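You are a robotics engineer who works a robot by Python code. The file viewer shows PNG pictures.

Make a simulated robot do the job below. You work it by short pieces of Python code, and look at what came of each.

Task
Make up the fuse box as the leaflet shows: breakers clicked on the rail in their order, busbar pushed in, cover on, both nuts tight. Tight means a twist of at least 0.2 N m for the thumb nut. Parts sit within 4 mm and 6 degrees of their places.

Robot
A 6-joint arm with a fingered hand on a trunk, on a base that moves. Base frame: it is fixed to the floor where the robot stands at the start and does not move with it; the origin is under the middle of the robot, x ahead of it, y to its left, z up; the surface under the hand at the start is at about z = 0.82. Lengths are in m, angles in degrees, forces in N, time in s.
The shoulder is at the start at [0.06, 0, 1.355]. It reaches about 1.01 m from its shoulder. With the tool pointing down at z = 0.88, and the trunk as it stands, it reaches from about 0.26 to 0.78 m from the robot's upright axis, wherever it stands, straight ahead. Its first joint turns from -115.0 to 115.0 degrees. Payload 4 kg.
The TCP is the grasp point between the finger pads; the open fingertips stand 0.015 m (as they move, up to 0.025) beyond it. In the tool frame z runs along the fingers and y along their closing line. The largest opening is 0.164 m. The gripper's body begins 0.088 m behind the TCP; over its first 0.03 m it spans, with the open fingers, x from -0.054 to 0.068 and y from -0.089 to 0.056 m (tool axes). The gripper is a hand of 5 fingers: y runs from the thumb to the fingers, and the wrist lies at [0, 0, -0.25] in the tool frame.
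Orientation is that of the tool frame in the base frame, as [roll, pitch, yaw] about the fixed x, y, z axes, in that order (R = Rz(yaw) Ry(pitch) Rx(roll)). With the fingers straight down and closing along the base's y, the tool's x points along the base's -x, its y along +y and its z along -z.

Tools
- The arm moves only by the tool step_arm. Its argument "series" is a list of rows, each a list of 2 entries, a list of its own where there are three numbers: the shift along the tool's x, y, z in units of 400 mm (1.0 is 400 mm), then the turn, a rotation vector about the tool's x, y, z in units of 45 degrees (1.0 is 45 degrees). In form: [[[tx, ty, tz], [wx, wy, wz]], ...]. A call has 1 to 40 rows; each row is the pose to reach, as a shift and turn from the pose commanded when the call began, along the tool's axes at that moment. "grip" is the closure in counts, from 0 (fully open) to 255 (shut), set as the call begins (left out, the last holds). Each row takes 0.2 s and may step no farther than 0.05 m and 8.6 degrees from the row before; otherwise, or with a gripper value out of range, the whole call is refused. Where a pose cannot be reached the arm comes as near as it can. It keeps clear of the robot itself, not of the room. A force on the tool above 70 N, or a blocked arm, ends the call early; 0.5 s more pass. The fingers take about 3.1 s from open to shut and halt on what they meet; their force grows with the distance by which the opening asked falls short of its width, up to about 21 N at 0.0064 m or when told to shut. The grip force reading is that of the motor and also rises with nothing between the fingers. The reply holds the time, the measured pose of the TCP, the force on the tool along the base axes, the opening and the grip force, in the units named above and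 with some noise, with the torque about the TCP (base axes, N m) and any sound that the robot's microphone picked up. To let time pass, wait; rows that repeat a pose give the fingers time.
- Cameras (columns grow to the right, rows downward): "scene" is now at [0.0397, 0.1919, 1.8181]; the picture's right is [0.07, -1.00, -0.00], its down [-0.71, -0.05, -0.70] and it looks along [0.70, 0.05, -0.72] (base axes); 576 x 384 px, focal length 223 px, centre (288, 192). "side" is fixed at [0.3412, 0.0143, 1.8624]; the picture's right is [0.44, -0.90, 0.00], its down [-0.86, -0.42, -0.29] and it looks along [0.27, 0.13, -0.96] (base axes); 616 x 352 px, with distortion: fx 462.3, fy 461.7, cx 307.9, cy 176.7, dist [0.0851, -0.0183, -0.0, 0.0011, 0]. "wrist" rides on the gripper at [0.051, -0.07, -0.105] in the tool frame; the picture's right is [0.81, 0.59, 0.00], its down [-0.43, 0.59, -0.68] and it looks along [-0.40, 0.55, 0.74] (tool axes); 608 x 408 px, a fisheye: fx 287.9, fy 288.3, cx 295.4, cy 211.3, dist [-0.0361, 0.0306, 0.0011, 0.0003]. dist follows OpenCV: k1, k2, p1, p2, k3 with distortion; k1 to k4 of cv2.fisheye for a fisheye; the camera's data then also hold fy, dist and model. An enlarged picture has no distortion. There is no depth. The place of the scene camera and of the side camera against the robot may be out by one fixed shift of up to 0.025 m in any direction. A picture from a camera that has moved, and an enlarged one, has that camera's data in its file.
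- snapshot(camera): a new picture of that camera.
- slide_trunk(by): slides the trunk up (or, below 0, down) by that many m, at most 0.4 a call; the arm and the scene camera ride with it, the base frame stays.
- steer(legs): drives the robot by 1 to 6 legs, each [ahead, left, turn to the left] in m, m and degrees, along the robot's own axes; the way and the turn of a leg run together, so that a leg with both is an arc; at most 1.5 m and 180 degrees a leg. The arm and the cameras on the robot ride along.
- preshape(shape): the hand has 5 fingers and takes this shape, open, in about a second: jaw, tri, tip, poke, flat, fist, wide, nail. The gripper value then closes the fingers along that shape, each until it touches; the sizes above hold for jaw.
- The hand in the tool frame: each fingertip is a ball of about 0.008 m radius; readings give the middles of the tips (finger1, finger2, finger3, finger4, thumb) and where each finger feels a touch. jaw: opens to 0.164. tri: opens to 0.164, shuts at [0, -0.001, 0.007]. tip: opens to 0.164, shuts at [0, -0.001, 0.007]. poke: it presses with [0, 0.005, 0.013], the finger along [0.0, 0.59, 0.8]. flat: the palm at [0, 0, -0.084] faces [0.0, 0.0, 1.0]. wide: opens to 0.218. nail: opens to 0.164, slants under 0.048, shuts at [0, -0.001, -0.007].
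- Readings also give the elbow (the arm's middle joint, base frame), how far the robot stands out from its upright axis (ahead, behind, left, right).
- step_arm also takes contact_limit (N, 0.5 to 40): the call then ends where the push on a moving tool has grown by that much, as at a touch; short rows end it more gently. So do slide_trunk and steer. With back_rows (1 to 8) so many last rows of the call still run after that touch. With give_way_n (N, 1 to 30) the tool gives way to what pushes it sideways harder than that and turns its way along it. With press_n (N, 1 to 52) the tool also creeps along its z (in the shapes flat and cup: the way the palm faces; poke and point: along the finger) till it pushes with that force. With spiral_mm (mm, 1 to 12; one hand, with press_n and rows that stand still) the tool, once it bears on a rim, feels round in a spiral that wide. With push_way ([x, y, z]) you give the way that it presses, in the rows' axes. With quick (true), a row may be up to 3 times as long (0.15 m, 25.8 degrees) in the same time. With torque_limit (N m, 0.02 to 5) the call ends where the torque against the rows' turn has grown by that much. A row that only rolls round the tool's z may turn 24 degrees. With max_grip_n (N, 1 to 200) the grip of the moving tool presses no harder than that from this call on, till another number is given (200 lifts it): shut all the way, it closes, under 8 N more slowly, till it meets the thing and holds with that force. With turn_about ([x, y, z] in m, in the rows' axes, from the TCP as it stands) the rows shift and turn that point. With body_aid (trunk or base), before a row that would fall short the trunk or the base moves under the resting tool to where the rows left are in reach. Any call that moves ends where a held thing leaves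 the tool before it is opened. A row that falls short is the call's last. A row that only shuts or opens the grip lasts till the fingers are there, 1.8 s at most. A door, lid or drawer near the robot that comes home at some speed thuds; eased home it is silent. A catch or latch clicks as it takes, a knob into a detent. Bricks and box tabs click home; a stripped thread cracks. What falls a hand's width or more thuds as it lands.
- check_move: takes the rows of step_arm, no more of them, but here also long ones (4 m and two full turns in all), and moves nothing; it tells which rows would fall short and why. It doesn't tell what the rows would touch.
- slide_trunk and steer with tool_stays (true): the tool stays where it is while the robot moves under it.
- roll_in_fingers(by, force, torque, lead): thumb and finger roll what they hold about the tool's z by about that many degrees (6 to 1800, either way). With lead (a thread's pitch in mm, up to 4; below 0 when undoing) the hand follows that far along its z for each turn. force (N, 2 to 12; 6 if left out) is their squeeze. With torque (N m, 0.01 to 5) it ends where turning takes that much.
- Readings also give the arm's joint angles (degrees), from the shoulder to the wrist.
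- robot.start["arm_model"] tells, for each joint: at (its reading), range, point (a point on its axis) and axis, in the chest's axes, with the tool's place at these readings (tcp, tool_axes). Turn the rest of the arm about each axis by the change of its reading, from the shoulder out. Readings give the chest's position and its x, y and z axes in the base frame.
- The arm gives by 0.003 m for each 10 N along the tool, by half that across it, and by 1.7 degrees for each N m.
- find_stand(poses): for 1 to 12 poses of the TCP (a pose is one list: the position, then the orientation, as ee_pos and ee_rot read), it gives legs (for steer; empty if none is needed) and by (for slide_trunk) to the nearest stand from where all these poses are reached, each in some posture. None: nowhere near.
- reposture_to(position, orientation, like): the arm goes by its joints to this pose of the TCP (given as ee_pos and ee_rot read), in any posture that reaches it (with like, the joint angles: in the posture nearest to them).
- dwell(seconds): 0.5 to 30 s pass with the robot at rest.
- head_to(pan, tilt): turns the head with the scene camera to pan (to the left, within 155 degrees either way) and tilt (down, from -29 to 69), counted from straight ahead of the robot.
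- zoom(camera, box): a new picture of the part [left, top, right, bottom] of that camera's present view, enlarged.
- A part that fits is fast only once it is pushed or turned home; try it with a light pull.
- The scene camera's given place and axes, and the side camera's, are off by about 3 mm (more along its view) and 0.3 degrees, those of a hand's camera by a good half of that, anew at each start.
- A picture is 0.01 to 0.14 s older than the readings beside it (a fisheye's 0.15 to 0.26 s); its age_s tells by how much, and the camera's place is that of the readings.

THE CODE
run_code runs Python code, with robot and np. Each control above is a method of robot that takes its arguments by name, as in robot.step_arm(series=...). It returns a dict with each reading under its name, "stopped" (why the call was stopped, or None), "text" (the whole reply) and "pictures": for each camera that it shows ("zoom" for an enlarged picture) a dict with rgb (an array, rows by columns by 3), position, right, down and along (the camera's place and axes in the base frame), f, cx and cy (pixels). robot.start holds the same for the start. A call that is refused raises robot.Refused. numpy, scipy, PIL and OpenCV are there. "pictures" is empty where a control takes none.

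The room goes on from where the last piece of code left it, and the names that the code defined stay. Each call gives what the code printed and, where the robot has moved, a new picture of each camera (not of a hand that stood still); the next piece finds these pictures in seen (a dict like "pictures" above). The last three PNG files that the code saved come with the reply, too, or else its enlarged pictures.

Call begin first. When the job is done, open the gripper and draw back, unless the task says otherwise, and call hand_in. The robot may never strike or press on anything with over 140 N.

Request:
begin()

```text
The code runs in /workdir/runs/start0.
clock: 0.0
ee_pos: [0.4066, -0.2853, 1.0821]
ee_rot: [-180.0, -0.1, -179.9]
ft_force: [0.6, -0.3, -0.3]
ft_torque: [0.0, 0.0, 0.02]
gripper_width: 0.164
finger_force: 0.0
shape: jaw
fingertips: [[0.0852, -0.0278, 0.0065], [0.0531, 0.0726, 0.007], [-0.0525, 0.073, 0.007], [-0.0847, -0.0282, 0.006], [0.0001, -0.0899, 0.0067]]
joint angles: [39.5, 27.2, 0.0, 119.9, 0.0, 32.9, -129.5]
elbow: [0.2115, -0.1276, 1.6524]
trunk travel left (down, up): [-0.883, 0.107]
robot x, y, heading: [-0.0022, -0.0024, -0.1]
stands out: [0.504, 0.308, 0.308, 0.384]
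chest position: [0.0021, 0.0003, 1.3542]
chest axes: [[1.0, 0.0, -0.001], [0.0, 1.0, 0.0003], [0.001, -0.0003, 1.0]]
head pan, tilt: [4.0, 45.7]
at 0 s; pictures: scene, wrist, side
```

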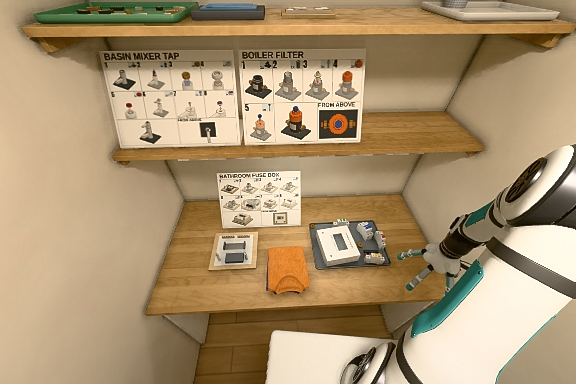

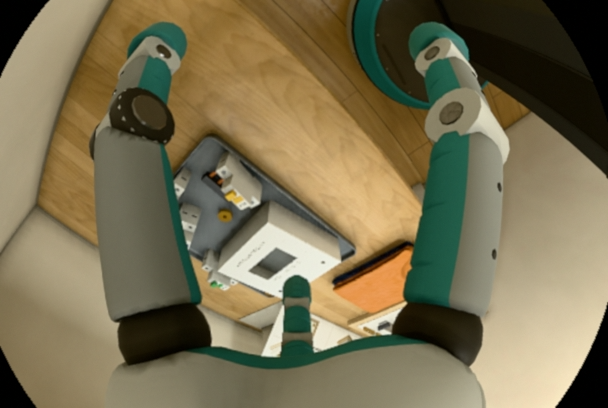

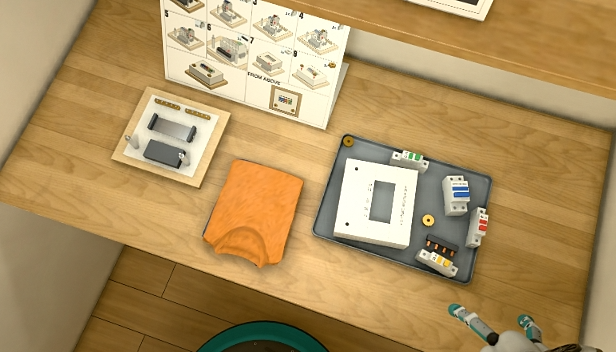

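```python
from PIL import Image
import cv2
def save(p,name,scale=1):
    im=Image.fromarray(p['rgb'])
    if scale!=1: im=im.resize((int(im.width*scale),int(im.height*scale)),Image.LANCZOS)
    im.save(name)
r=robot.zoom(camera='scene',box=[212,165,308,231]); 
print(r['text']); print({k:(v if k!='rgb' else v.shape) for k,v in r['pictures']['zoom'].items()})
save(r['pictures']['zoom'],'a.png')
r=robot.zoom(camera='side',box=[150,0,360,130]); save(r['pictures']['zoom'],'b.png')
r=robot.zoom(camera='side',box=[300,120,510,290]); save(r['pictures']['zoom'],'c.png')
print(robot.start.keys()); print(robot.start['arm_model'])
```

```text
5.82 times; it has an f, cx and cy of its own
{'position': array([0.0397, 0.1919, 1.8181]), 'right': array([ 7.060e-02, -9.975e-01, -3.000e-04]), 'down': array([-0.715 , -0.0503, -0.6973]), 'along': array([ 0.6956,  0.0494, -0.7168]), 'f': 1298.6, 'cx': 450.9, 'cy': 157.1, 'age_s': 0.029, 'rgb': (384, 576, 3)}
dict_keys(['stopped', 'text', 'clock', 'ee_pos', 'ee_rot', 'ft_force', 'ft_torque', 'gripper_width', 'finger_force', 'shape', 'fingertips', 'joint angles', 'elbow', 'trunk travel left (down, up)', 'robot x, y, heading', 'stands out', 'chest position', 'chest axes', 'head pan, tilt', 'pictures', 'arm_model'])
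{'at': [39.47, 27.2, 0.0, 119.88, -0.01, 32.93, -129.46], 'range': [[-112.0, 112.0], [-18.0, 155.0], [0.0, 0.0], [2.0, 147.0], [-164.0, 164.0], [-81.0, 81.0], [-172.0, 172.0]], 'point': [[0.0587, 0.0003, -0.0996], [0.0586, 0.0003, 0.0004], [0.0959, -0.0304, 0.0946], [0.2095, -0.1241, 0.2965], [0.2891, -0.1896, 0.2092], [0.4047, -0.2847, -0.0214], [0.4048, -0.2847, -0.0914]], 'axis': [[0.001, -0.0003, -1.0], [0.6357, 0.7719, 0.0004], [0.0, 0.0, 0.0], [0.6357, 0.7719, 0.0004], [0.4204, -0.3458, -0.8389], [0.6356, 0.772, 0.0003], [0.0008, -0.0002, -1.0]], 'slides': [False, False, False, False, False, False, False], 'tcp': [0.4049, -0.2847, -0.2714], 'tool_axes': [[-1.0, 0.0, -0.0008], [0.0, 1.0, -0.0002], [0.0008, -0.0002, -1.0]]}
at 0 s; pictures: a.png, b.png, c.png
```

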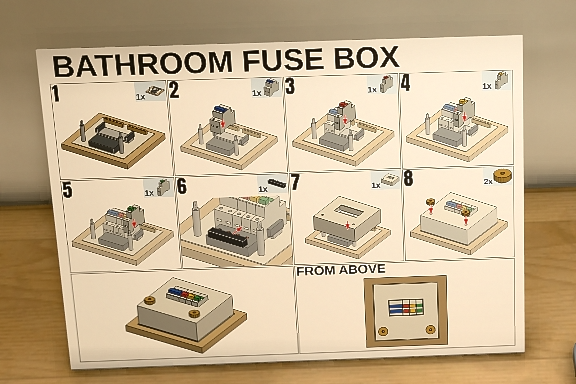

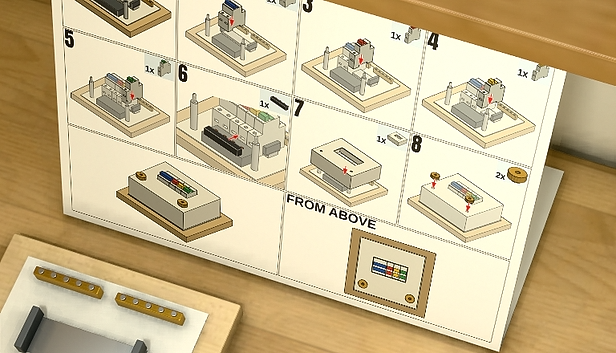

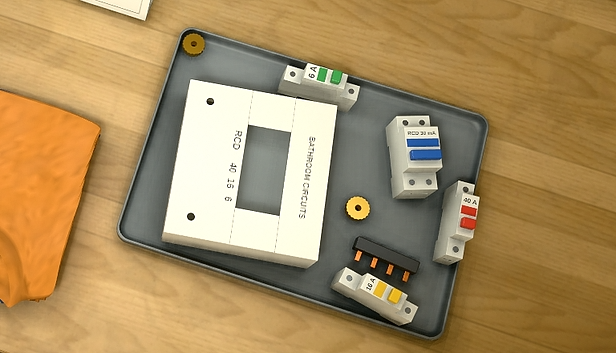

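```python
def zm(cam,box,name,scale=2):
    r=robot.zoom(camera=cam,box=box); p=r['pictures']['zoom']; save(p,name,scale); return p
zm('side',[160,15,262,75],'a.png')
zm('side',[240,60,342,130],'b.png')
pb=zm('side',[100,80,250,195],'c.png')
```

```text
at 0 s; pictures: a.png, b.png, c.png
```

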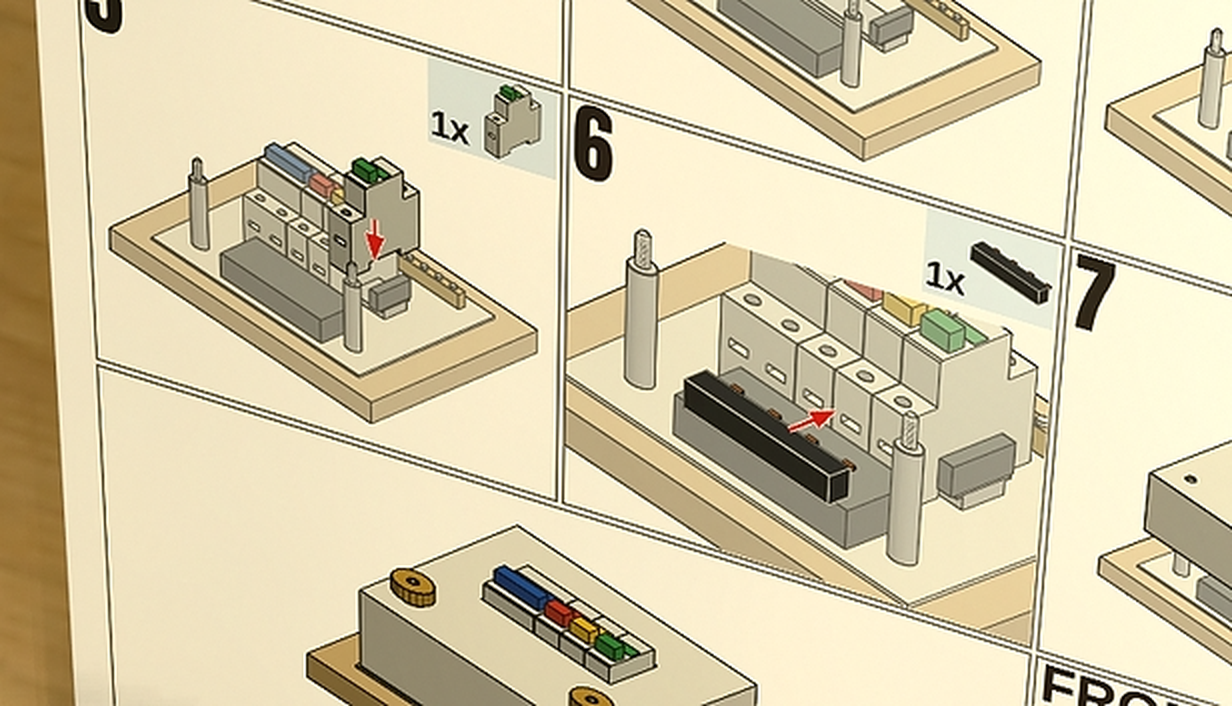

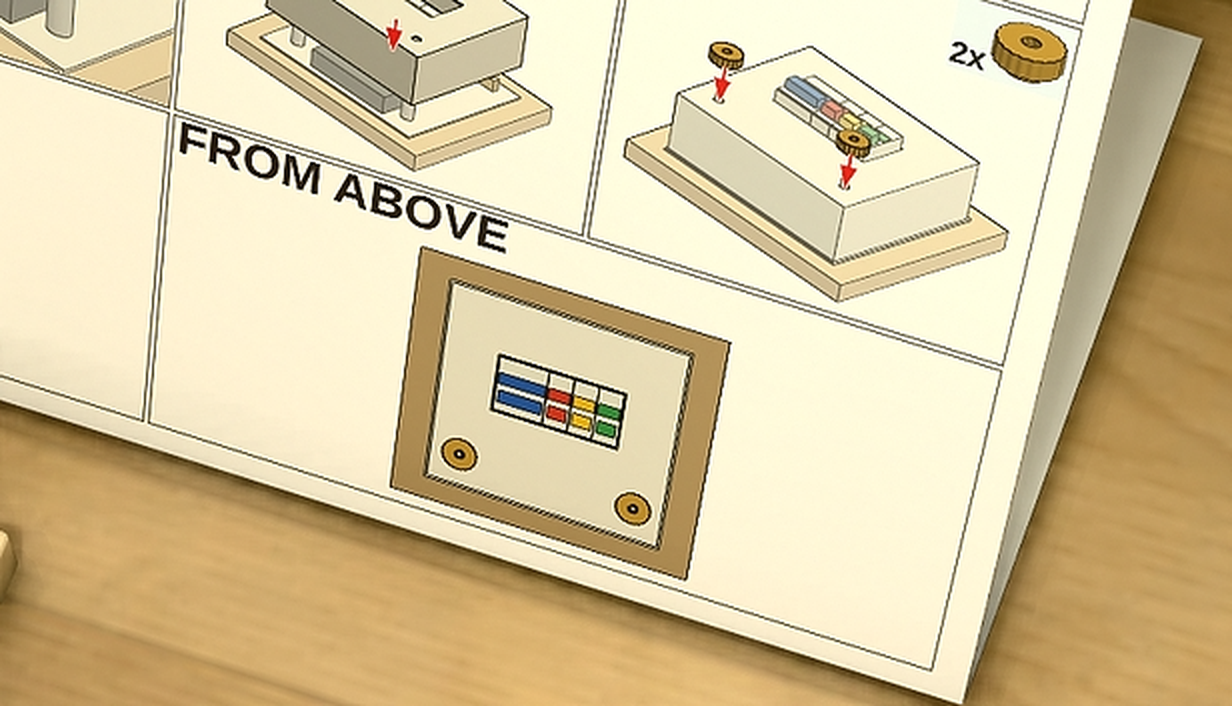

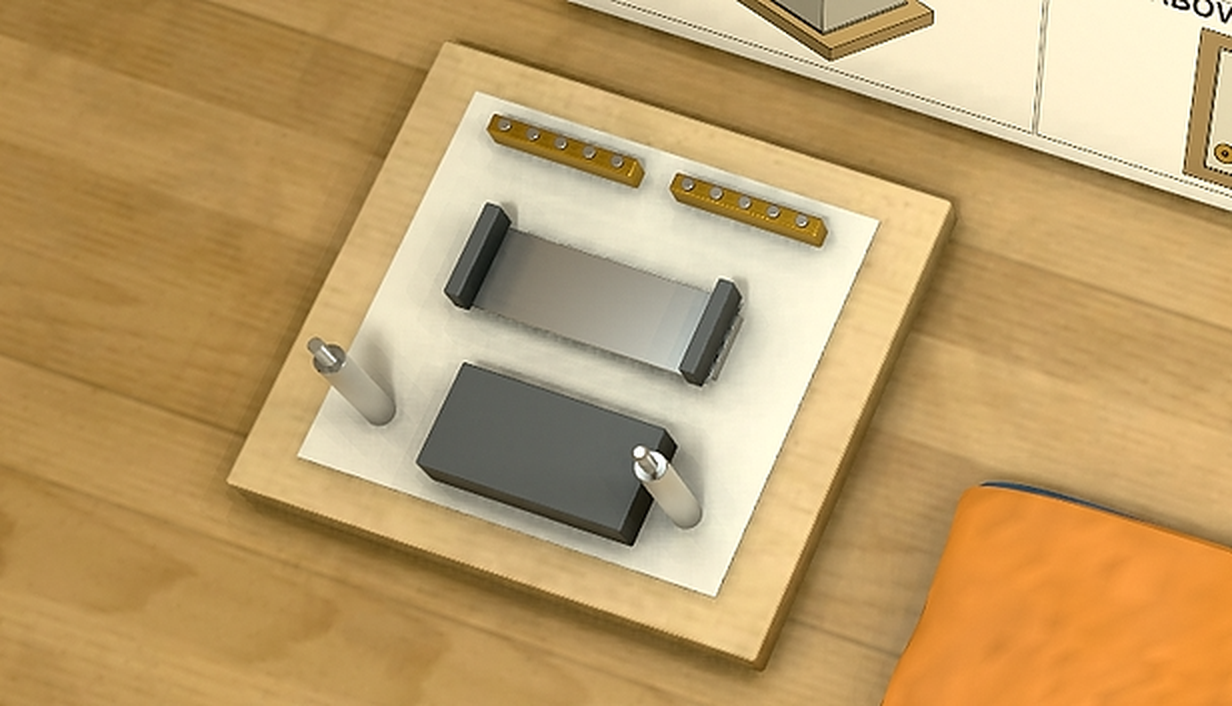

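```python
zm('scene',[216,176,264,208],'a.png')
pt1=zm('side',[385,140,500,250],'b.png')
pt2=zm('side',[395,205,497,290],'c.png')
```

```text
at 0 s; pictures: a.png, b.png, c.png
```

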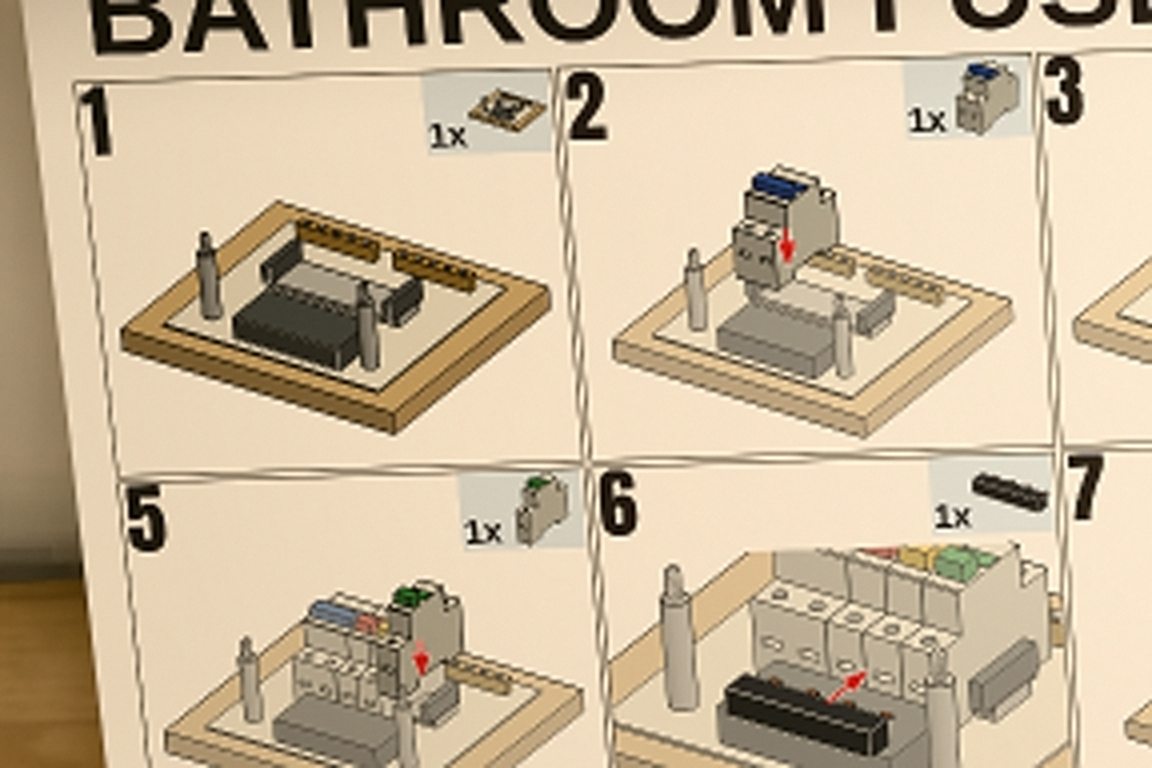

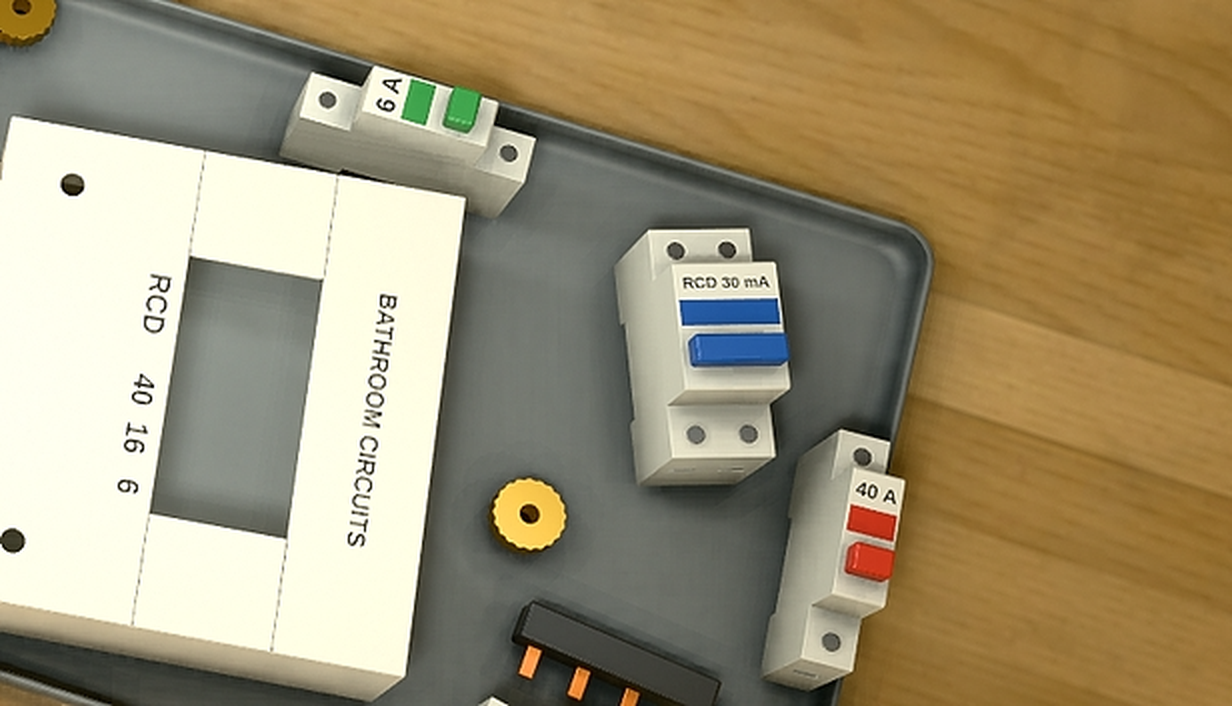

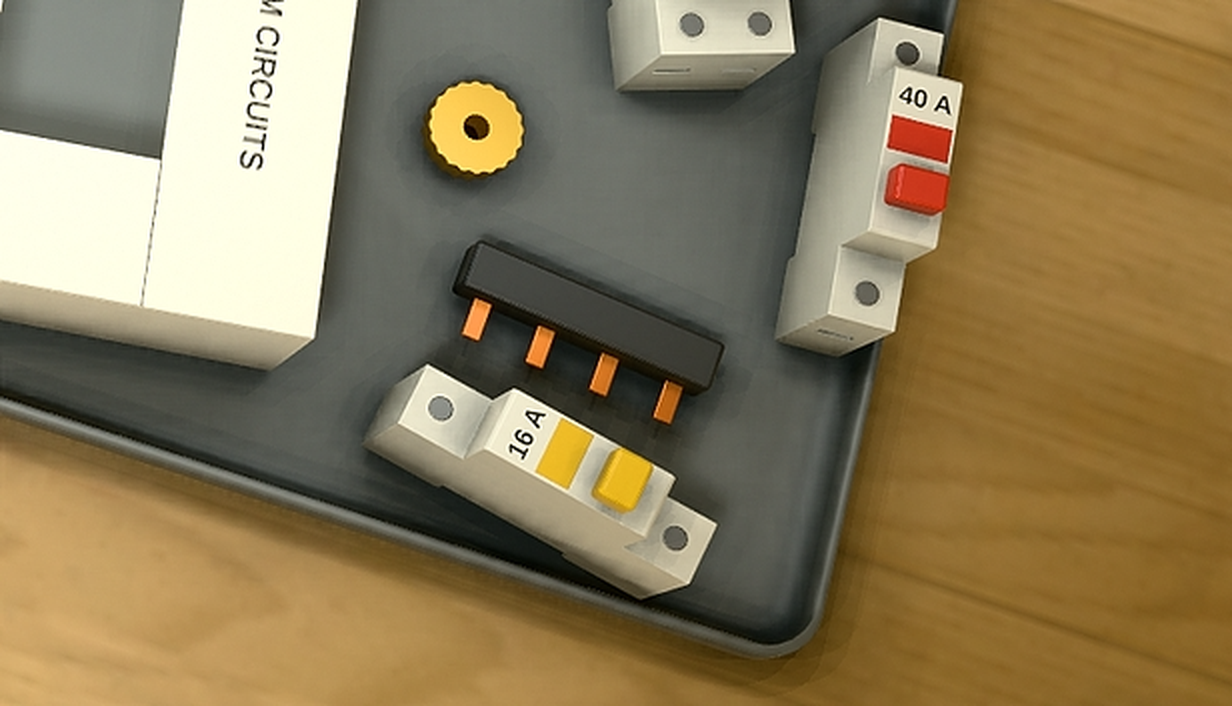

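```python
from scipy.spatial.transform import Rotation as Rot
from scipy.optimize import least_squares
np.set_printoptions(precision=4,suppress=True,linewidth=160)
def camR(p):
    R=np.array([p['right'],p['down'],p['along']],float).T
    U,_,Vt=np.linalg.svd(R); return U@Vt
def ray(p,u,v,s=1):
    u=(u+0.5)/s-0.5; v=(v+0.5)/s-0.5
    fx=p['f']; fy=p.get('fy',fx)
    K=np.array([[fx,0,p['cx']],[0,fy,p['cy']],[0,0,1.]])
    if p.get('dist') is not None:
        pt=np.array([[[u,v]]],float)
        if 'fish' in str(p.get('model','')): n=cv2.fisheye.undistortPoints(pt,K,np.array(p['dist'],float))[0,0]
        else: n=cv2.undistortPoints(pt,K,np.array(p['dist'],float))[0,0]
    else: n=[(u-p['cx'])/fx,(v-p['cy'])/fy]
    d=camR(p)@np.array([n[0],n[1],1.]); return np.array(p['position'],float),d/np.linalg.norm(d)
def proj(p,X,s=1):
    X=np.atleast_2d(np.array(X,float)); c=(X-np.array(p['position']))@camR(p)
    fx=p['f']; fy=p.get('fy',fx)
    K=np.array([[fx,0,p['cx']],[0,fy,p['cy']],[0,0,1.]])
    if p.get('dist') is not None:
        if 'fish' in str(p.get('model','')): uv=cv2.fisheye.projectPoints(c[None],np.zeros(3),np.zeros(3),K,np.array(p['dist'],float))[0][0]
        else: uv=cv2.projectPoints(c,np.zeros(3),np.zeros(3),K,np.array(p['dist'],float))[0][:,0]
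    else: uv=np.c_[c[:,0]/c[:,2]*fx+p['cx'],c[:,1]/c[:,2]*fy+p['cy']]
    return (uv+0.5)*s-0.5
def onz(p,u,v,z,s=1):
    o,d=ray(p,u,v,s); return o+d*(z-o[2])/d[2]
def tri(rays):
    A=np.zeros((3,3));b=np.zeros(3)
    for o,d in rays:
        M=np.eye(3)-np.outer(d,d);A+=M;b+=M@o
    X=np.linalg.solve(A,b)
    return X,[round(float(np.linalg.norm(np.cross(X-o,d)))*1000,2) for o,d in rays]
for k,p in robot.start['pictures'].items(): print(k,{a:b for a,b in p.items() if a!='rgb'})
ps1=zm('scene',[190,218,286,282],'a.png')
ps2=zm('scene',[302,212,398,276],'b.png')
pt0=zm('side',[305,125,505,290],'c.png')
```

```text
scene {'position': array([0.0397, 0.1919, 1.8181]), 'right': array([ 0.0706, -0.9975, -0.0003]), 'down': array([-0.715 , -0.0503, -0.6973]), 'along': array([ 0.6956,  0.0494, -0.7168]), 'f': 223.2, 'cx': 288.0, 'cy': 192.0, 'age_s': 0.029}
wrist {'position': array([ 0.3557, -0.3545,  1.1868]), 'right': array([-0.8088,  0.5881, -0.0005]), 'down': array([0.4321, 0.5948, 0.6779]), 'along': array([ 0.399 ,  0.5481, -0.7351]), 'f': 287.9, 'cx': 295.4, 'cy': 211.3, 'fy': 288.3, 'dist': array([-0.0361,  0.0306,  0.0011,  0.0003]), 'model': 'fisheye', 'age_s': 0.207}
side {'position': array([0.3412, 0.0143, 1.8624]), 'right': array([ 0.436, -0.9  ,  0.   ]), 'down': array([-0.86  , -0.4166, -0.2946]), 'along': array([ 0.2651,  0.1284, -0.9556]), 'f': 462.3, 'cx': 307.9, 'cy': 176.7, 'fy': 461.7, 'dist': array([ 0.0851, -0.0183, -0.    ,  0.0011,  0.    ]), 'model': 'radial', 'age_s': 0.046}
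at 0 s; pictures: a.png, b.png, c.png
```

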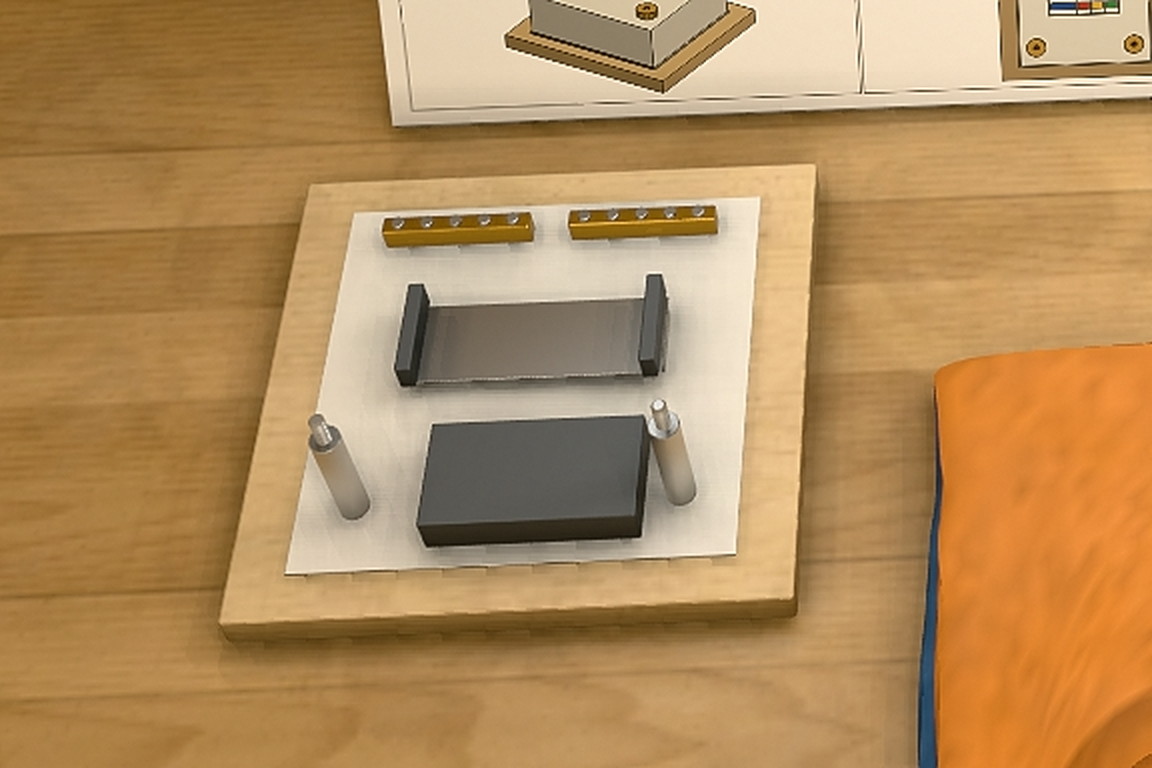

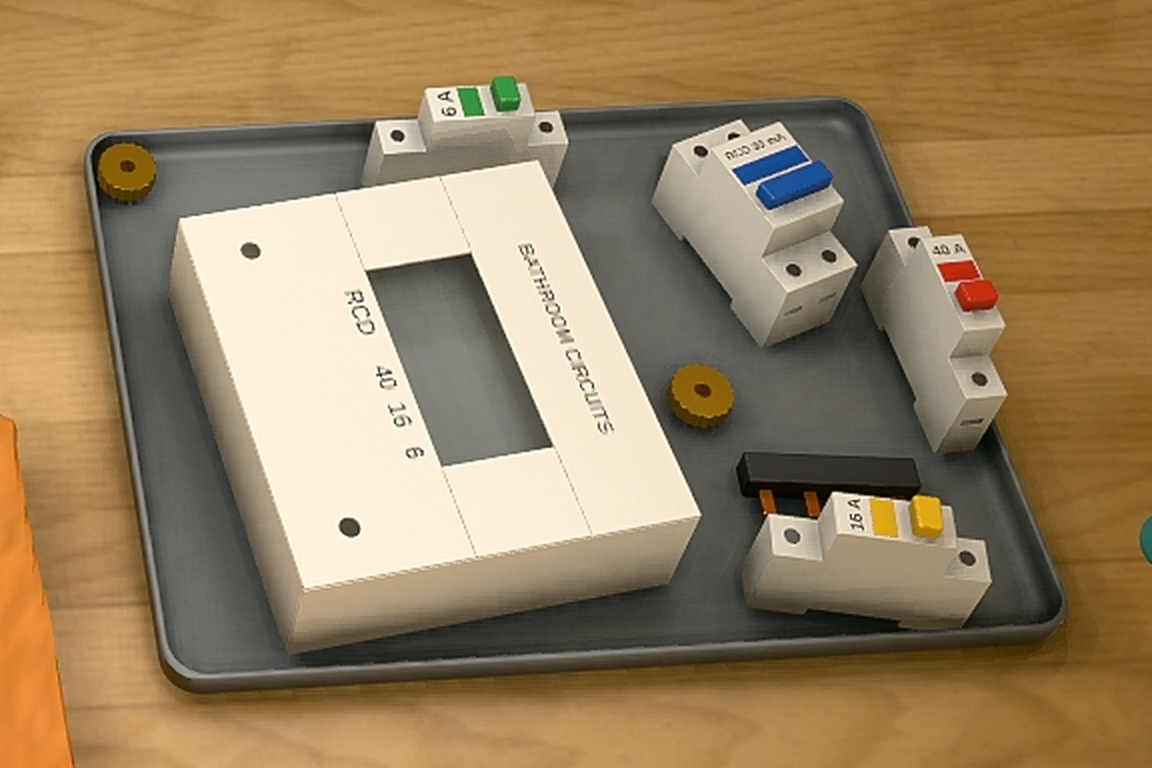

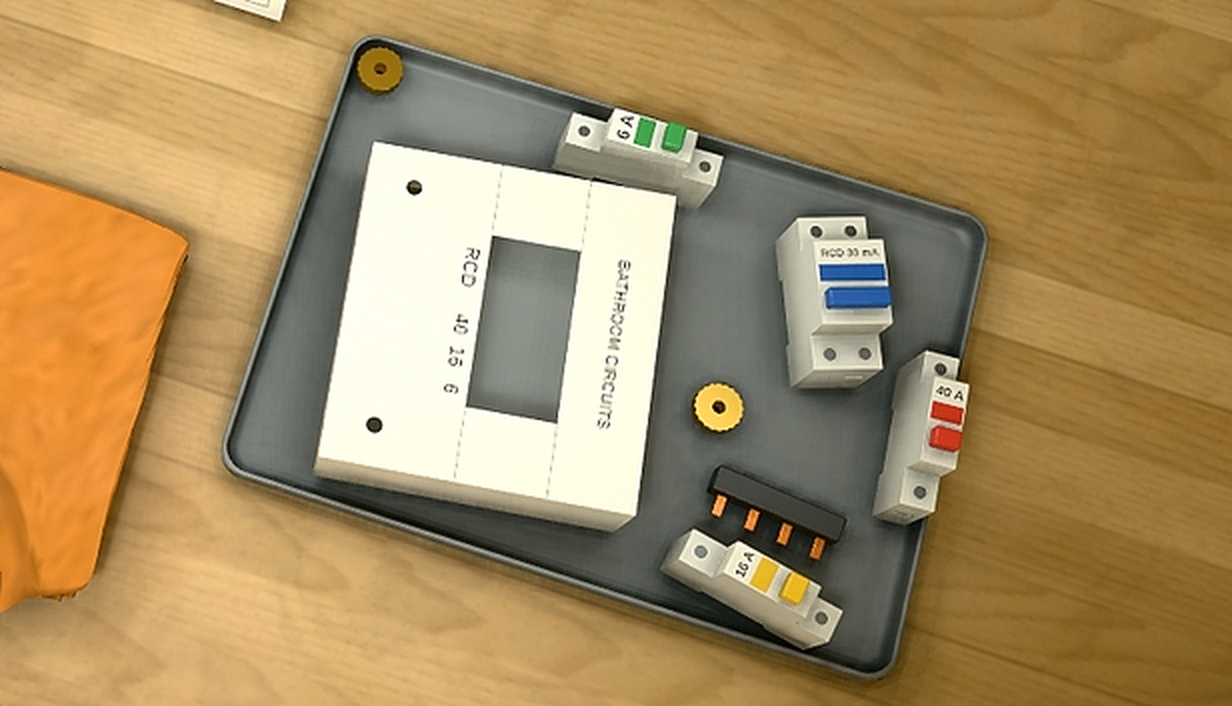

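```python
def T2(name,pa,a,pb_,b):
    X,e=tri([ray(pa,*a,2),ray(pb_,*b,2)]); print(name,X,e); return X
B={}
for n,a,b in [('plate_bl',(355,213),(477,92)),('plate_br',(760,197),(880,221)),('plate_fl',(286,575),(298,456)),('plate_fr',(735,554),(716,597)),
 ('studL',(316,418),(315,344)),('studR',(658,405),(641,453)),('shelf_bl',(432,425),(464,363)),('shelf_br',(645,416),(668,429)),('shelf_fl',(417,526),(417,462)),('shelf_fr',(636,516),(622,531)),
 ('stopL_b',(416,285),(494,205)),('stopL_f',(404,371),(453,294)),('stopR_b',(655,275),(729,281)),('stopR_f',(648,361),(689,371)),
 ('board_fl',(220,626),(228,482)),('board_fr',(796,598),(757,660)),('board_bl',(310,185),(445,42)),('board_br',(815,165),(950,200))]:
    B[n]=T2(n,ps1,a,pb,b)
for n,a,b in [('nut1',(127,166),(380,68)),('nut2',(702,390),(719,407)),('covh1',(250,250),(414,187)),('covh2',(349,527),(374,425)),
 ('cov1',(181,218),(373,142)),('cov2',(539,161),(675,195)),('cov3',(699,516),(636,514)),('cov4',(304,587),(318,458)),('cov3b',(667,582),(616,531)),
 ('win1',(367,270),(493,236)),('win2',(471,254),(580,251)),('win3',(553,447),(557,422)),('win4',(443,465),(468,407)),
 ('g_b',(397,135),(584,131)),('g_f',(545,127),(705,167)),('b_b1',(700,151),(816,232)),('b_f1',(794,270),(830,354)),('b_f2',(829,256),(864,353)),
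 ('r_b',(914,242),(940,369)),('r_f',(979,379),(920,492)),('y_b',(792,536),(700,552)),('y_f',(967,558),(821,618)),
 ('bus1',(745,453),(722,465)),('bus2',(916,458),(846,520)),('bnose1',(711,147),(813,240)),('bnose2',(779,122),(883,239)),('bnose3',(843,202),(892,323)),('bnose4',(774,229),(822,324)),('bbot',(762,346),(792,387))]:
    B[n]=T2(n,ps2,a,pt0,b)
```

```text
plate_bl [0.6503 0.5854 0.839 ] [3.01, 3.01]
plate_br [0.6721 0.4145 0.8365] [3.05, 3.05]
plate_fl [0.4882 0.566  0.8388] [2.64, 2.64]
plate_fr [0.5095 0.3948 0.8369] [3.13, 3.13]
studL [0.5174 0.5463 0.9089] [2.85, 2.85]
studR [0.5333 0.4205 0.906 ] [2.98, 2.98]
shelf_bl [0.5451 0.5202 0.8567] [2.92, 2.92]
shelf_br [0.5563 0.4378 0.8543] [2.85, 2.85]
shelf_fl [0.5032 0.5151 0.8562] [2.66, 2.66]
shelf_fr [0.5134 0.4321 0.8557] [2.8, 2.8]
stopL_b [0.6056 0.5427 0.8592] [2.74, 2.74]
stopL_f [0.5669 0.5373 0.8588] [2.48, 2.48]
stopR_b [0.6182 0.4462 0.8574] [2.95, 2.95]
stopR_f [0.5795 0.4414 0.8564] [2.6, 2.6]
board_fl [0.4681 0.5864 0.8349] [2.61, 2.61]
board_fr [0.495  0.3691 0.8342] [2.67, 2.67]
board_bl [0.6645 0.61   0.8365] [2.93, 2.93]
board_br [0.6931 0.395  0.8325] [2.45, 2.45]
nut1 [0.7522 0.1078 0.8307] [3.14, 3.14]
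nut2 [ 0.6557 -0.1327  0.8293] [3.81, 3.81]
covh1 [0.6818 0.0603 0.874 ] [3.19, 3.19]
covh2 [0.5571 0.027  0.875 ] [3.43, 3.43]
cov1 [0.6939 0.0894 0.877 ] [2.76, 2.76]
cov2 [ 0.7378 -0.0652  0.8721] [2.64, 2.64]
cov3 [ 0.5743 -0.1097  0.8697] [3.58, 3.58]
cov4 [0.5291 0.0457 0.8783] [3.85, 3.85]
cov3b [ 0.5743 -0.11    0.8155] [4.21, 4.21]
win1 [0.675  0.0124 0.8746] [3.2, 3.2]
win2 [ 0.6881 -0.0319  0.8718] [2.96, 2.96]
win3 [ 0.5998 -0.056   0.8711] [3.26, 3.26]
win4 [ 0.5866 -0.0117  0.8743] [3.74, 3.74]
g_b [ 0.7547 -0.0081  0.8617] [3.39, 3.39]
g_f [ 0.7646 -0.0739  0.8603] [3.6, 3.6]
b_b1 [ 0.7562 -0.1399  0.8606] [3.64, 3.64]
b_f1 [ 0.6973 -0.17    0.8603] [3.54, 3.54]
b_f2 [ 0.7053 -0.1857  0.8607] [3.37, 3.37]
r_b [ 0.7146 -0.2234  0.861 ] [3.94, 3.94]
r_f [ 0.6499 -0.2363  0.8599] [3.77, 3.77]
y_b [ 0.5723 -0.1466  0.8627] [3.62, 3.62]
y_f [ 0.5683 -0.213   0.8615] [3.72, 3.72]
bus1 [ 0.6274 -0.1458  0.829 ] [3.6, 3.6]
bus2 [ 0.6272 -0.2134  0.834 ] [3.54, 3.54]
bnose1 [ 0.7421 -0.1369  0.883 ] [3.23, 3.23]
bnose2 [ 0.7597 -0.1695  0.88  ] [3.48, 3.48]
bnose3 [ 0.7193 -0.189   0.8803] [3.47, 3.47]
bnose4 [ 0.7027 -0.1571  0.8815] [3.26, 3.26]
bbot [ 0.6866 -0.1657  0.8176] [3.88, 3.88]
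at 0 s; pictures: none, as the robot has not moved
```

```python
S0=robot.start['pictures']
def plane(p,a,b):
    o,d1=ray(p,*a);_,d2=ray(p,*b);n=np.cross(d1,d2);return o,n/np.linalg.norm(n)
o,n=plane(S0['side'],(400,47),(610,121))
for uv in [(120,163),(300,157),(480,152)]:
    oo,d=ray(S0['scene'],*uv); print('shelf edge',oo+d*((o-oo)@n)/(d@n))
for uv in [(145,314),(185,201),(402,195),(440,298)]: print('table',onz(S0['scene'],*uv,0.818))
for uv in [(222,227),(300,225)]: print('leaflet foot',onz(S0['scene'],*uv,0.818))
for sh in ['tri','nail','tip']:
    r=robot.preshape(shape=sh); print(r['text'])
```

```text
shelf edge [0.7349 0.9546 1.2263]
shelf edge [0.6988 0.1949 1.3247]
shelf edge [ 0.6768 -0.3842  1.3916]
table [0.2762 0.7941 0.818 ]
table [0.8913 0.8737 0.818 ]
table [ 1.0338 -0.4425  0.818 ]
table [ 0.4252 -0.4319  0.818 ]
leaflet foot [0.7208 0.5993 0.818 ]
leaflet foot [0.7638 0.1777 0.818 ]
clock: 0.9
ee_pos: [0.4067, -0.2856, 1.0822]
ee_rot: [-180.0, -0.1, -179.9]
ft_force: [-0.4, 0.5, 0.5]
ft_torque: [0.0, 0.02, 0.01]
gripper_width: 0.164
finger_force: 0.1
shape: tri
fingertips: [[0.1104, -0.0354, -0.0086], [0.0531, 0.0726, 0.007], [-0.0525, 0.073, 0.007], [-0.1093, -0.036, -0.0089], [0.0001, -0.0899, 0.0067]]
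joint angles: [39.5, 27.2, 0.0, 119.8, -0.1, 33.1, -129.4]
elbow: [0.2115, -0.1276, 1.6524]
trunk travel left (down, up): [-0.883, 0.107]
robot x, y, heading: [-0.0022, -0.0024, -0.1]
stands out: [0.531, 0.308, 0.308, 0.385]
chest position: [0.0021, 0.0003, 1.3542]
chest axes: [[1.0, 0.0, -0.001], [0.0, 1.0, 0.0003], [0.001, -0.0003, 1.0]]
head pan, tilt: [4.0, 45.7]
clock: 1.8
ee_pos: [0.4067, -0.2856, 1.0822]
ee_rot: [-180.0, -0.1, -179.9]
ft_force: [-0.6, -0.2, -0.2]
ft_torque: [0.0, 0.04, -0.01]
gripper_width: 0.1639
finger_force: 0.0
shape: nail
fingertips: [[0.1128, -0.0375, -0.0111], [0.0531, 0.0726, 0.007], [-0.0525, 0.073, 0.007], [-0.1138, -0.0369, -0.0104], [0.0001, -0.0899, 0.0067]]
joint angles: [39.5, 27.2, 0.0, 119.8, -0.1, 33.1, -129.4]
elbow: [0.2115, -0.1276, 1.6524]
trunk travel left (down, up): [-0.883, 0.107]
robot x, y, heading: [-0.0022, -0.0024, -0.1]
stands out: [0.533, 0.308, 0.308, 0.385]
chest position: [0.0021, 0.0003, 1.3542]
chest axes: [[1.0, 0.0, -0.001], [0.0, 1.0, 0.0003], [0.001, -0.0003, 1.0]]
head pan, tilt: [4.0, 45.7]
clock: 2.7
ee_pos: [0.4067, -0.2856, 1.0822]
ee_rot: [-180.0, -0.1, -179.9]
ft_force: [-0.6, 0.2, -0.1]
ft_torque: [-0.03, 0.0, -0.03]
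gripper_width: 0.1639
finger_force: 0.0
shape: tip
fingertips: [[0.1128, -0.0375, -0.0111], [0.0531, 0.0726, 0.007], [-0.0525, 0.073, 0.007], [-0.1138, -0.0369, -0.0104], [0.0001, -0.0899, 0.0067]]
joint angles: [39.5, 27.2, 0.0, 119.8, -0.1, 33.1, -129.4]
elbow: [0.2115, -0.1276, 1.6524]
trunk travel left (down, up): [-0.883, 0.107]
robot x, y, heading: [-0.0022, -0.0024, -0.1]
stands out: [0.533, 0.308, 0.308, 0.385]
chest position: [0.0021, 0.0003, 1.3542]
chest axes: [[1.0, 0.0, -0.001], [0.0, 1.0, 0.0003], [0.001, -0.0003, 1.0]]
head pan, tilt: [4.0, 45.7]
at 3 s; pictures: scene, wrist, side
```

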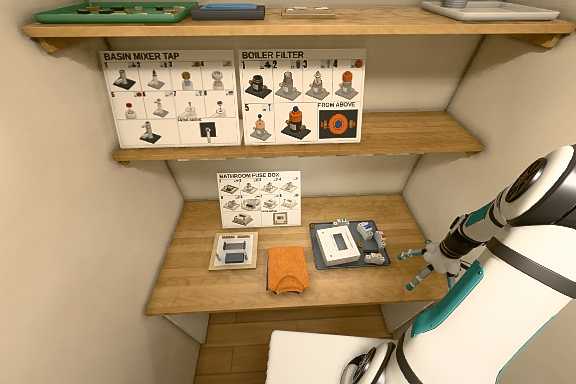

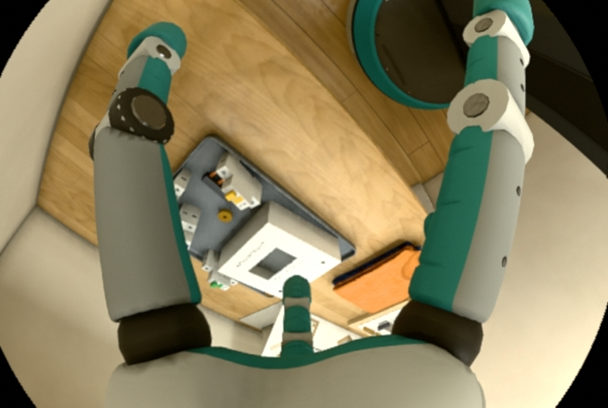

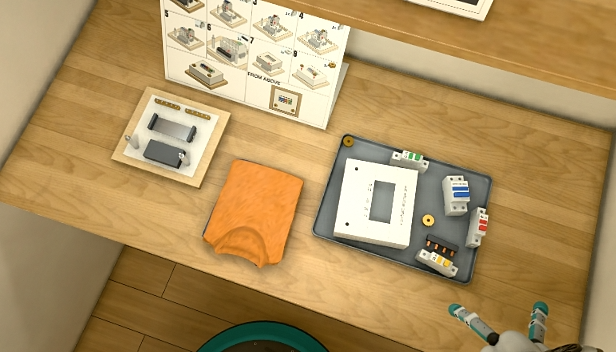

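```python
Z=[[[0,0,0],[0,0,0]]]
for g in [60,120,160,200,230,255]:
    r=robot.step_arm(series=Z*3,grip=g); print(g,r['gripper_width'],r['finger_force'],r['fingertips'])
print(r['text'])
pz=zm('side',[316,0,616,170],'a.png',1)
```

```text
60 0.1242 0.0 [[0.1122, -0.0364, -0.011], [0.0406, 0.0569, 0.0068], [-0.0412, 0.057, 0.0073], [-0.1124, -0.0368, -0.0106], [0.0, -0.0692, 0.0069]]
120 0.0863 0.0 [[0.1117, -0.0354, -0.0103], [0.0296, 0.0413, 0.0065], [-0.0303, 0.0407, 0.0055], [-0.1122, -0.0364, -0.0101], [0.0005, -0.0514, 0.0058]]
160 0.061 0.1 [[0.1115, -0.0359, -0.0098], [0.0224, 0.0311, 0.0058], [-0.0217, 0.031, 0.0059], [-0.1105, -0.0365, -0.0089], [-0.0005, -0.0369, 0.0067]]
200 0.0341 0.1 [[0.1115, -0.0359, -0.0098], [0.0148, 0.0205, 0.0075], [-0.0149, 0.0206, 0.0066], [-0.1105, -0.0365, -0.0089], [0.0003, -0.0255, 0.0078]]
230 0.0166 0.0 [[0.1115, -0.0359, -0.0098], [0.0093, 0.0116, 0.0057], [-0.0091, 0.0118, 0.0064], [-0.1105, -0.0365, -0.0089], [-0.0005, -0.0157, 0.006]]
255 0.0 21.3 [[0.1014, -0.0327, -0.001], [0.0064, 0.0041, 0.0085], [-0.0063, 0.0041, 0.0096], [-0.1008, -0.0332, -0.0011], [0.0004, -0.0055, 0.0066]]
clock: 13.2
ee_pos: [0.407, -0.2863, 1.0828]
ee_rot: [-180.0, -0.1, -179.9]
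ft_force: [0.2, 0.8, 0.2]
mean force: [0.08, 0.05, 0.07]
ft_torque: [-0.02, -0.04, 0.0]
gripper_width: 0.0
finger_force: 21.3
shape: tip
fingertips: [[0.1014, -0.0327, -0.001], [0.0064, 0.0041, 0.0085], [-0.0063, 0.0041, 0.0096], [-0.1008, -0.0332, -0.0011], [0.0004, -0.0055, 0.0066]]
joint angles: [39.5, 27.1, 0.0, 120.0, -0.1, 33.0, -129.5]
elbow: [0.2094, -0.1234, 1.6508]
joints allow a turn about the tool's z of: [300.0, -40.0]
trunk travel left (down, up): [-0.883, 0.107]
robot x, y, heading: [-0.0022, -0.0024, -0.1]
stands out: [0.52, 0.308, 0.308, 0.381]
chest position: [0.0021, 0.0003, 1.3542]
chest axes: [[1.0, 0.0, -0.001], [0.0, 1.0, 0.0003], [0.001, -0.0003, 1.0]]
head pan, tilt: [4.0, 45.7]
at 13 s; pictures: scene, wrist, side, a.png
```

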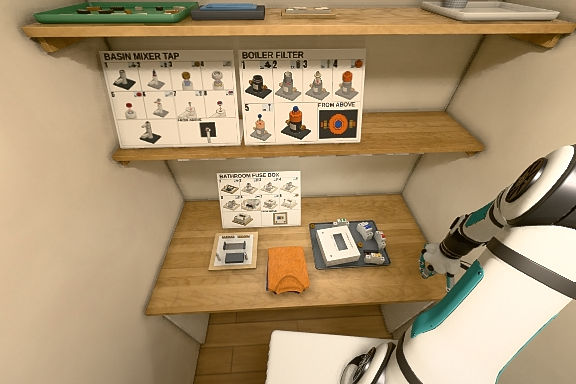

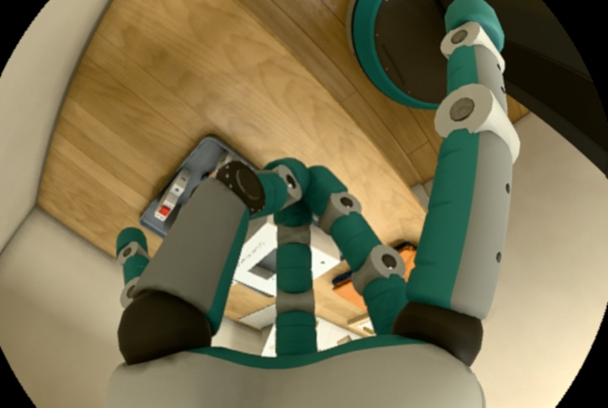

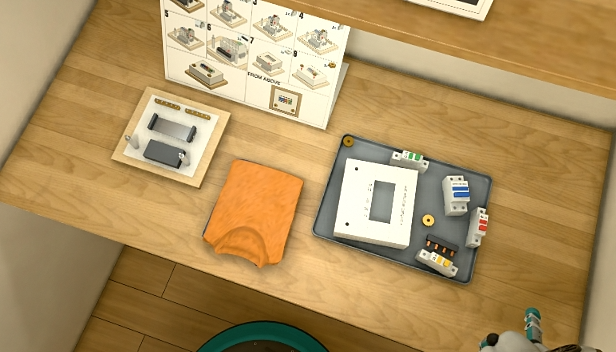

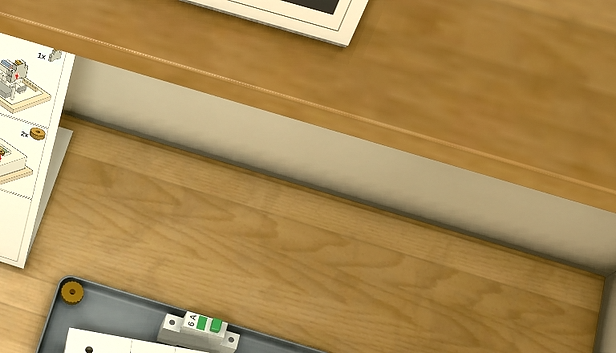

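```python
o,n=plane(pz,(80,54),(610,204))
for uv in [(122,165),(300,158),(478,155)]:
    oo,d=ray(S0['scene'],*uv); print('shelf edge',oo+d*((o-oo)@n)/(d@n))
for z in [1.15,1.2,1.25,1.3]:
    print(z,onz(pz,80,54,z),onz(pz,610,204,z),onz(S0['scene'],122,165,z),onz(S0['scene'],300,158,z),onz(S0['scene'],478,155,z))
p=zm('scene',[380,100,520,193],'a.png',1); pshelf=p
poses=[[0.76,-0.04,0.87,180,0,180],[0.75,0.108,0.83,180,0,180],[0.68,-0.23,0.87,180,0,180],[0.59,0.53,0.89,180,0,180],[0.52,0.55,0.9,180,0,180],[0.59,0.5,1.0,180,0,180],[0.76,-0.04,0.97,180,0,180]]
print(robot.find_stand(poses=poses)['text'])
```

```text
shelf edge [0.6212 0.8274 1.3142]
shelf edge [0.7016 0.1947 1.3181]
shelf edge [ 0.822  -0.5163  1.2798]
1.15 [0.8247 0.1605 1.15  ] [ 0.8832 -0.2844  1.15  ] [0.8107 1.0346 1.15  ] [0.9241 0.1957 1.15  ] [ 1.0107 -0.6872  1.15  ]
1.2 [0.7908 0.1502 1.2   ] [ 0.8451 -0.2634  1.2   ] [0.753  0.9715 1.2   ] [0.8579 0.1954 1.2   ] [ 0.938  -0.6214  1.2   ]
1.25 [0.7568 0.1399 1.25  ] [ 0.8071 -0.2425  1.25  ] [0.6953 0.9085 1.25  ] [0.7918 0.1951 1.25  ] [ 0.8654 -0.5556  1.25  ]
1.3 [0.7229 0.1297 1.3   ] [ 0.769  -0.2215  1.3   ] [0.6376 0.8454 1.3   ] [0.7256 0.1948 1.3   ] [ 0.7927 -0.4898  1.3   ]
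legs: [[0.15, 0.075, 0.0]]
by: -0.1
at 13 s; pictures: scene, wrist, side, a.png
```

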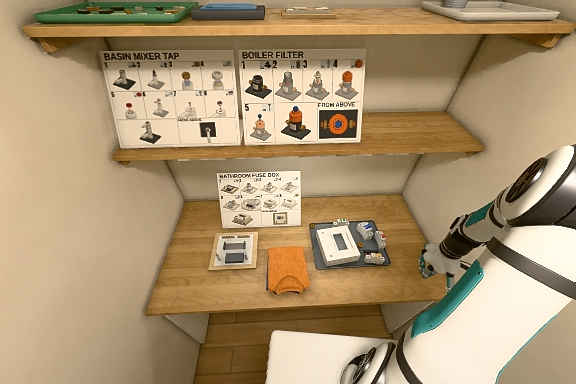

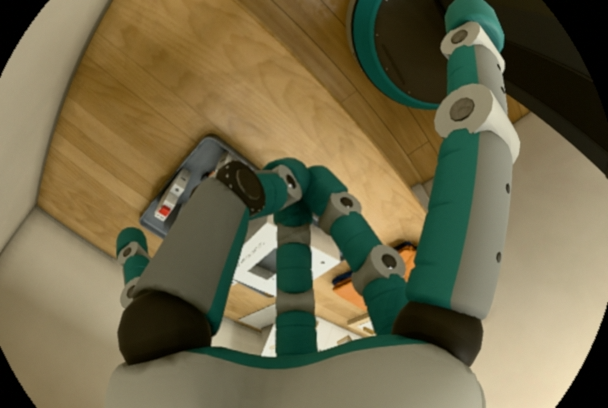

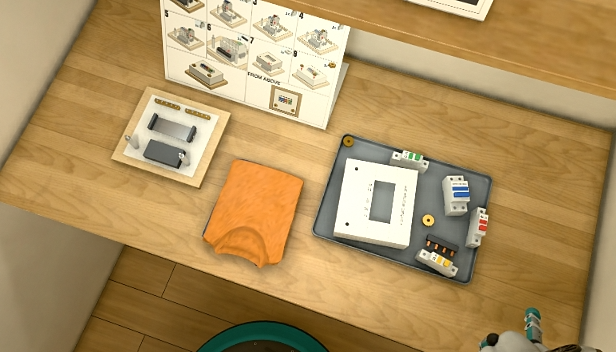

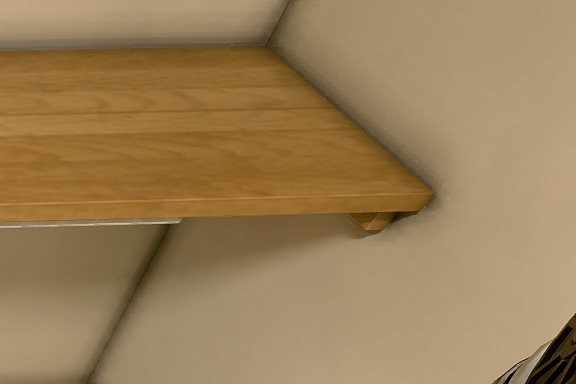

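```python
r=robot.step_arm(series=Z*2,grip=0)
r=robot.head_to(pan=0,tilt=69); print(r['text'])
```

```text
clock: 16.1
ee_pos: [0.407, -0.2863, 1.0828]
ee_rot: [-180.0, -0.1, -179.9]
ft_force: [0.0, 0.2, 0.6]
ft_torque: [0.01, 0.01, -0.03]
gripper_width: 0.1629
finger_force: 0.1
shape: tip
fingertips: [[0.1105, -0.0361, -0.0086], [0.0526, 0.0732, 0.0069], [-0.053, 0.0732, 0.0077], [-0.1114, -0.0355, -0.0089], [-0.0006, -0.0908, 0.0052]]
joint angles: [39.5, 27.1, 0.0, 120.0, -0.1, 33.0, -129.5]
elbow: [0.2094, -0.1234, 1.6508]
trunk travel left (down, up): [-0.883, 0.107]
robot x, y, heading: [-0.0022, -0.0024, -0.1]
stands out: [0.531, 0.308, 0.308, 0.384]
chest position: [0.0021, 0.0003, 1.3542]
chest axes: [[1.0, 0.0, -0.001], [0.0, 1.0, 0.0003], [0.001, -0.0003, 1.0]]
head pan, tilt: [0.0, 68.8]
at 16 s; pictures: scene, wrist, side
```

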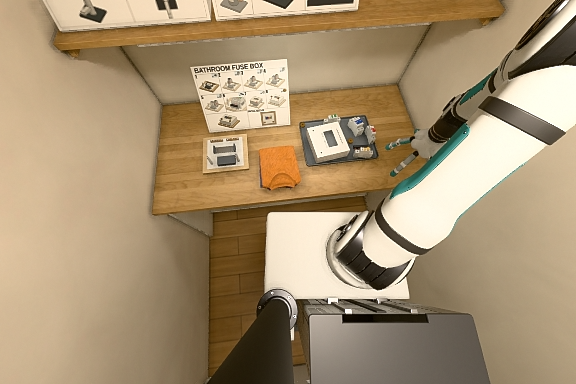

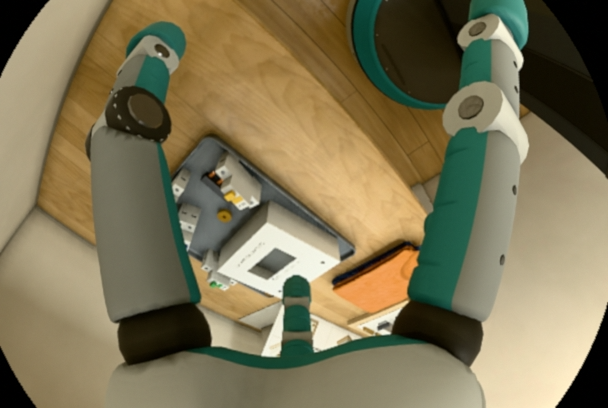

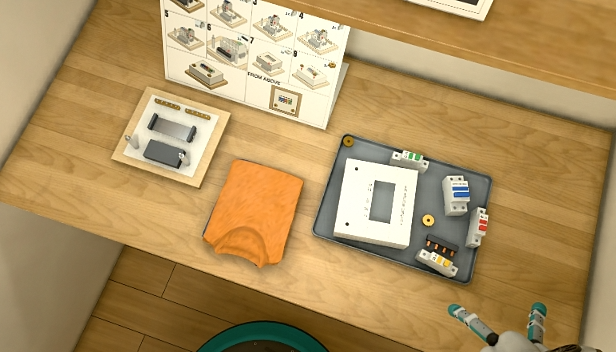

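```python
r=robot.steer(legs=[[0.0,0.13,0],[0.09,0,0]]); print(r['text'])
r=robot.head_to(pan=0,tilt=58)
```

```text
clock: 18.7
ee_pos: [0.4972, -0.1552, 1.0822]
ee_rot: [-180.0, -0.2, -179.9]
ft_force: [-0.2, -1.3, 0.5]
ft_torque: [-0.01, -0.01, -0.02]
gripper_width: 0.1629
finger_force: 0.0
shape: tip
fingertips: [[0.1105, -0.0361, -0.0086], [0.0526, 0.0732, 0.0069], [-0.053, 0.0732, 0.0077], [-0.1114, -0.0355, -0.0089], [-0.0006, -0.0908, 0.0052]]
joint angles: [39.5, 27.0, 0.0, 120.0, -0.1, 33.1, -129.4]
elbow: [0.3006, 0.0049, 1.6516]
trunk travel left (down, up): [-0.883, 0.107]
robot x, y, heading: [0.0867, 0.1322, 0.1]
stands out: [0.531, 0.337, 0.308, 0.384]
chest position: [0.0914, 0.13, 1.3542]
chest axes: [[1.0, -0.0007, -0.0015], [0.0007, 1.0, 0.0003], [0.0015, -0.0003, 1.0]]
head pan, tilt: [0.0, 68.8]
at 20 s; pictures: scene, wrist, side
```

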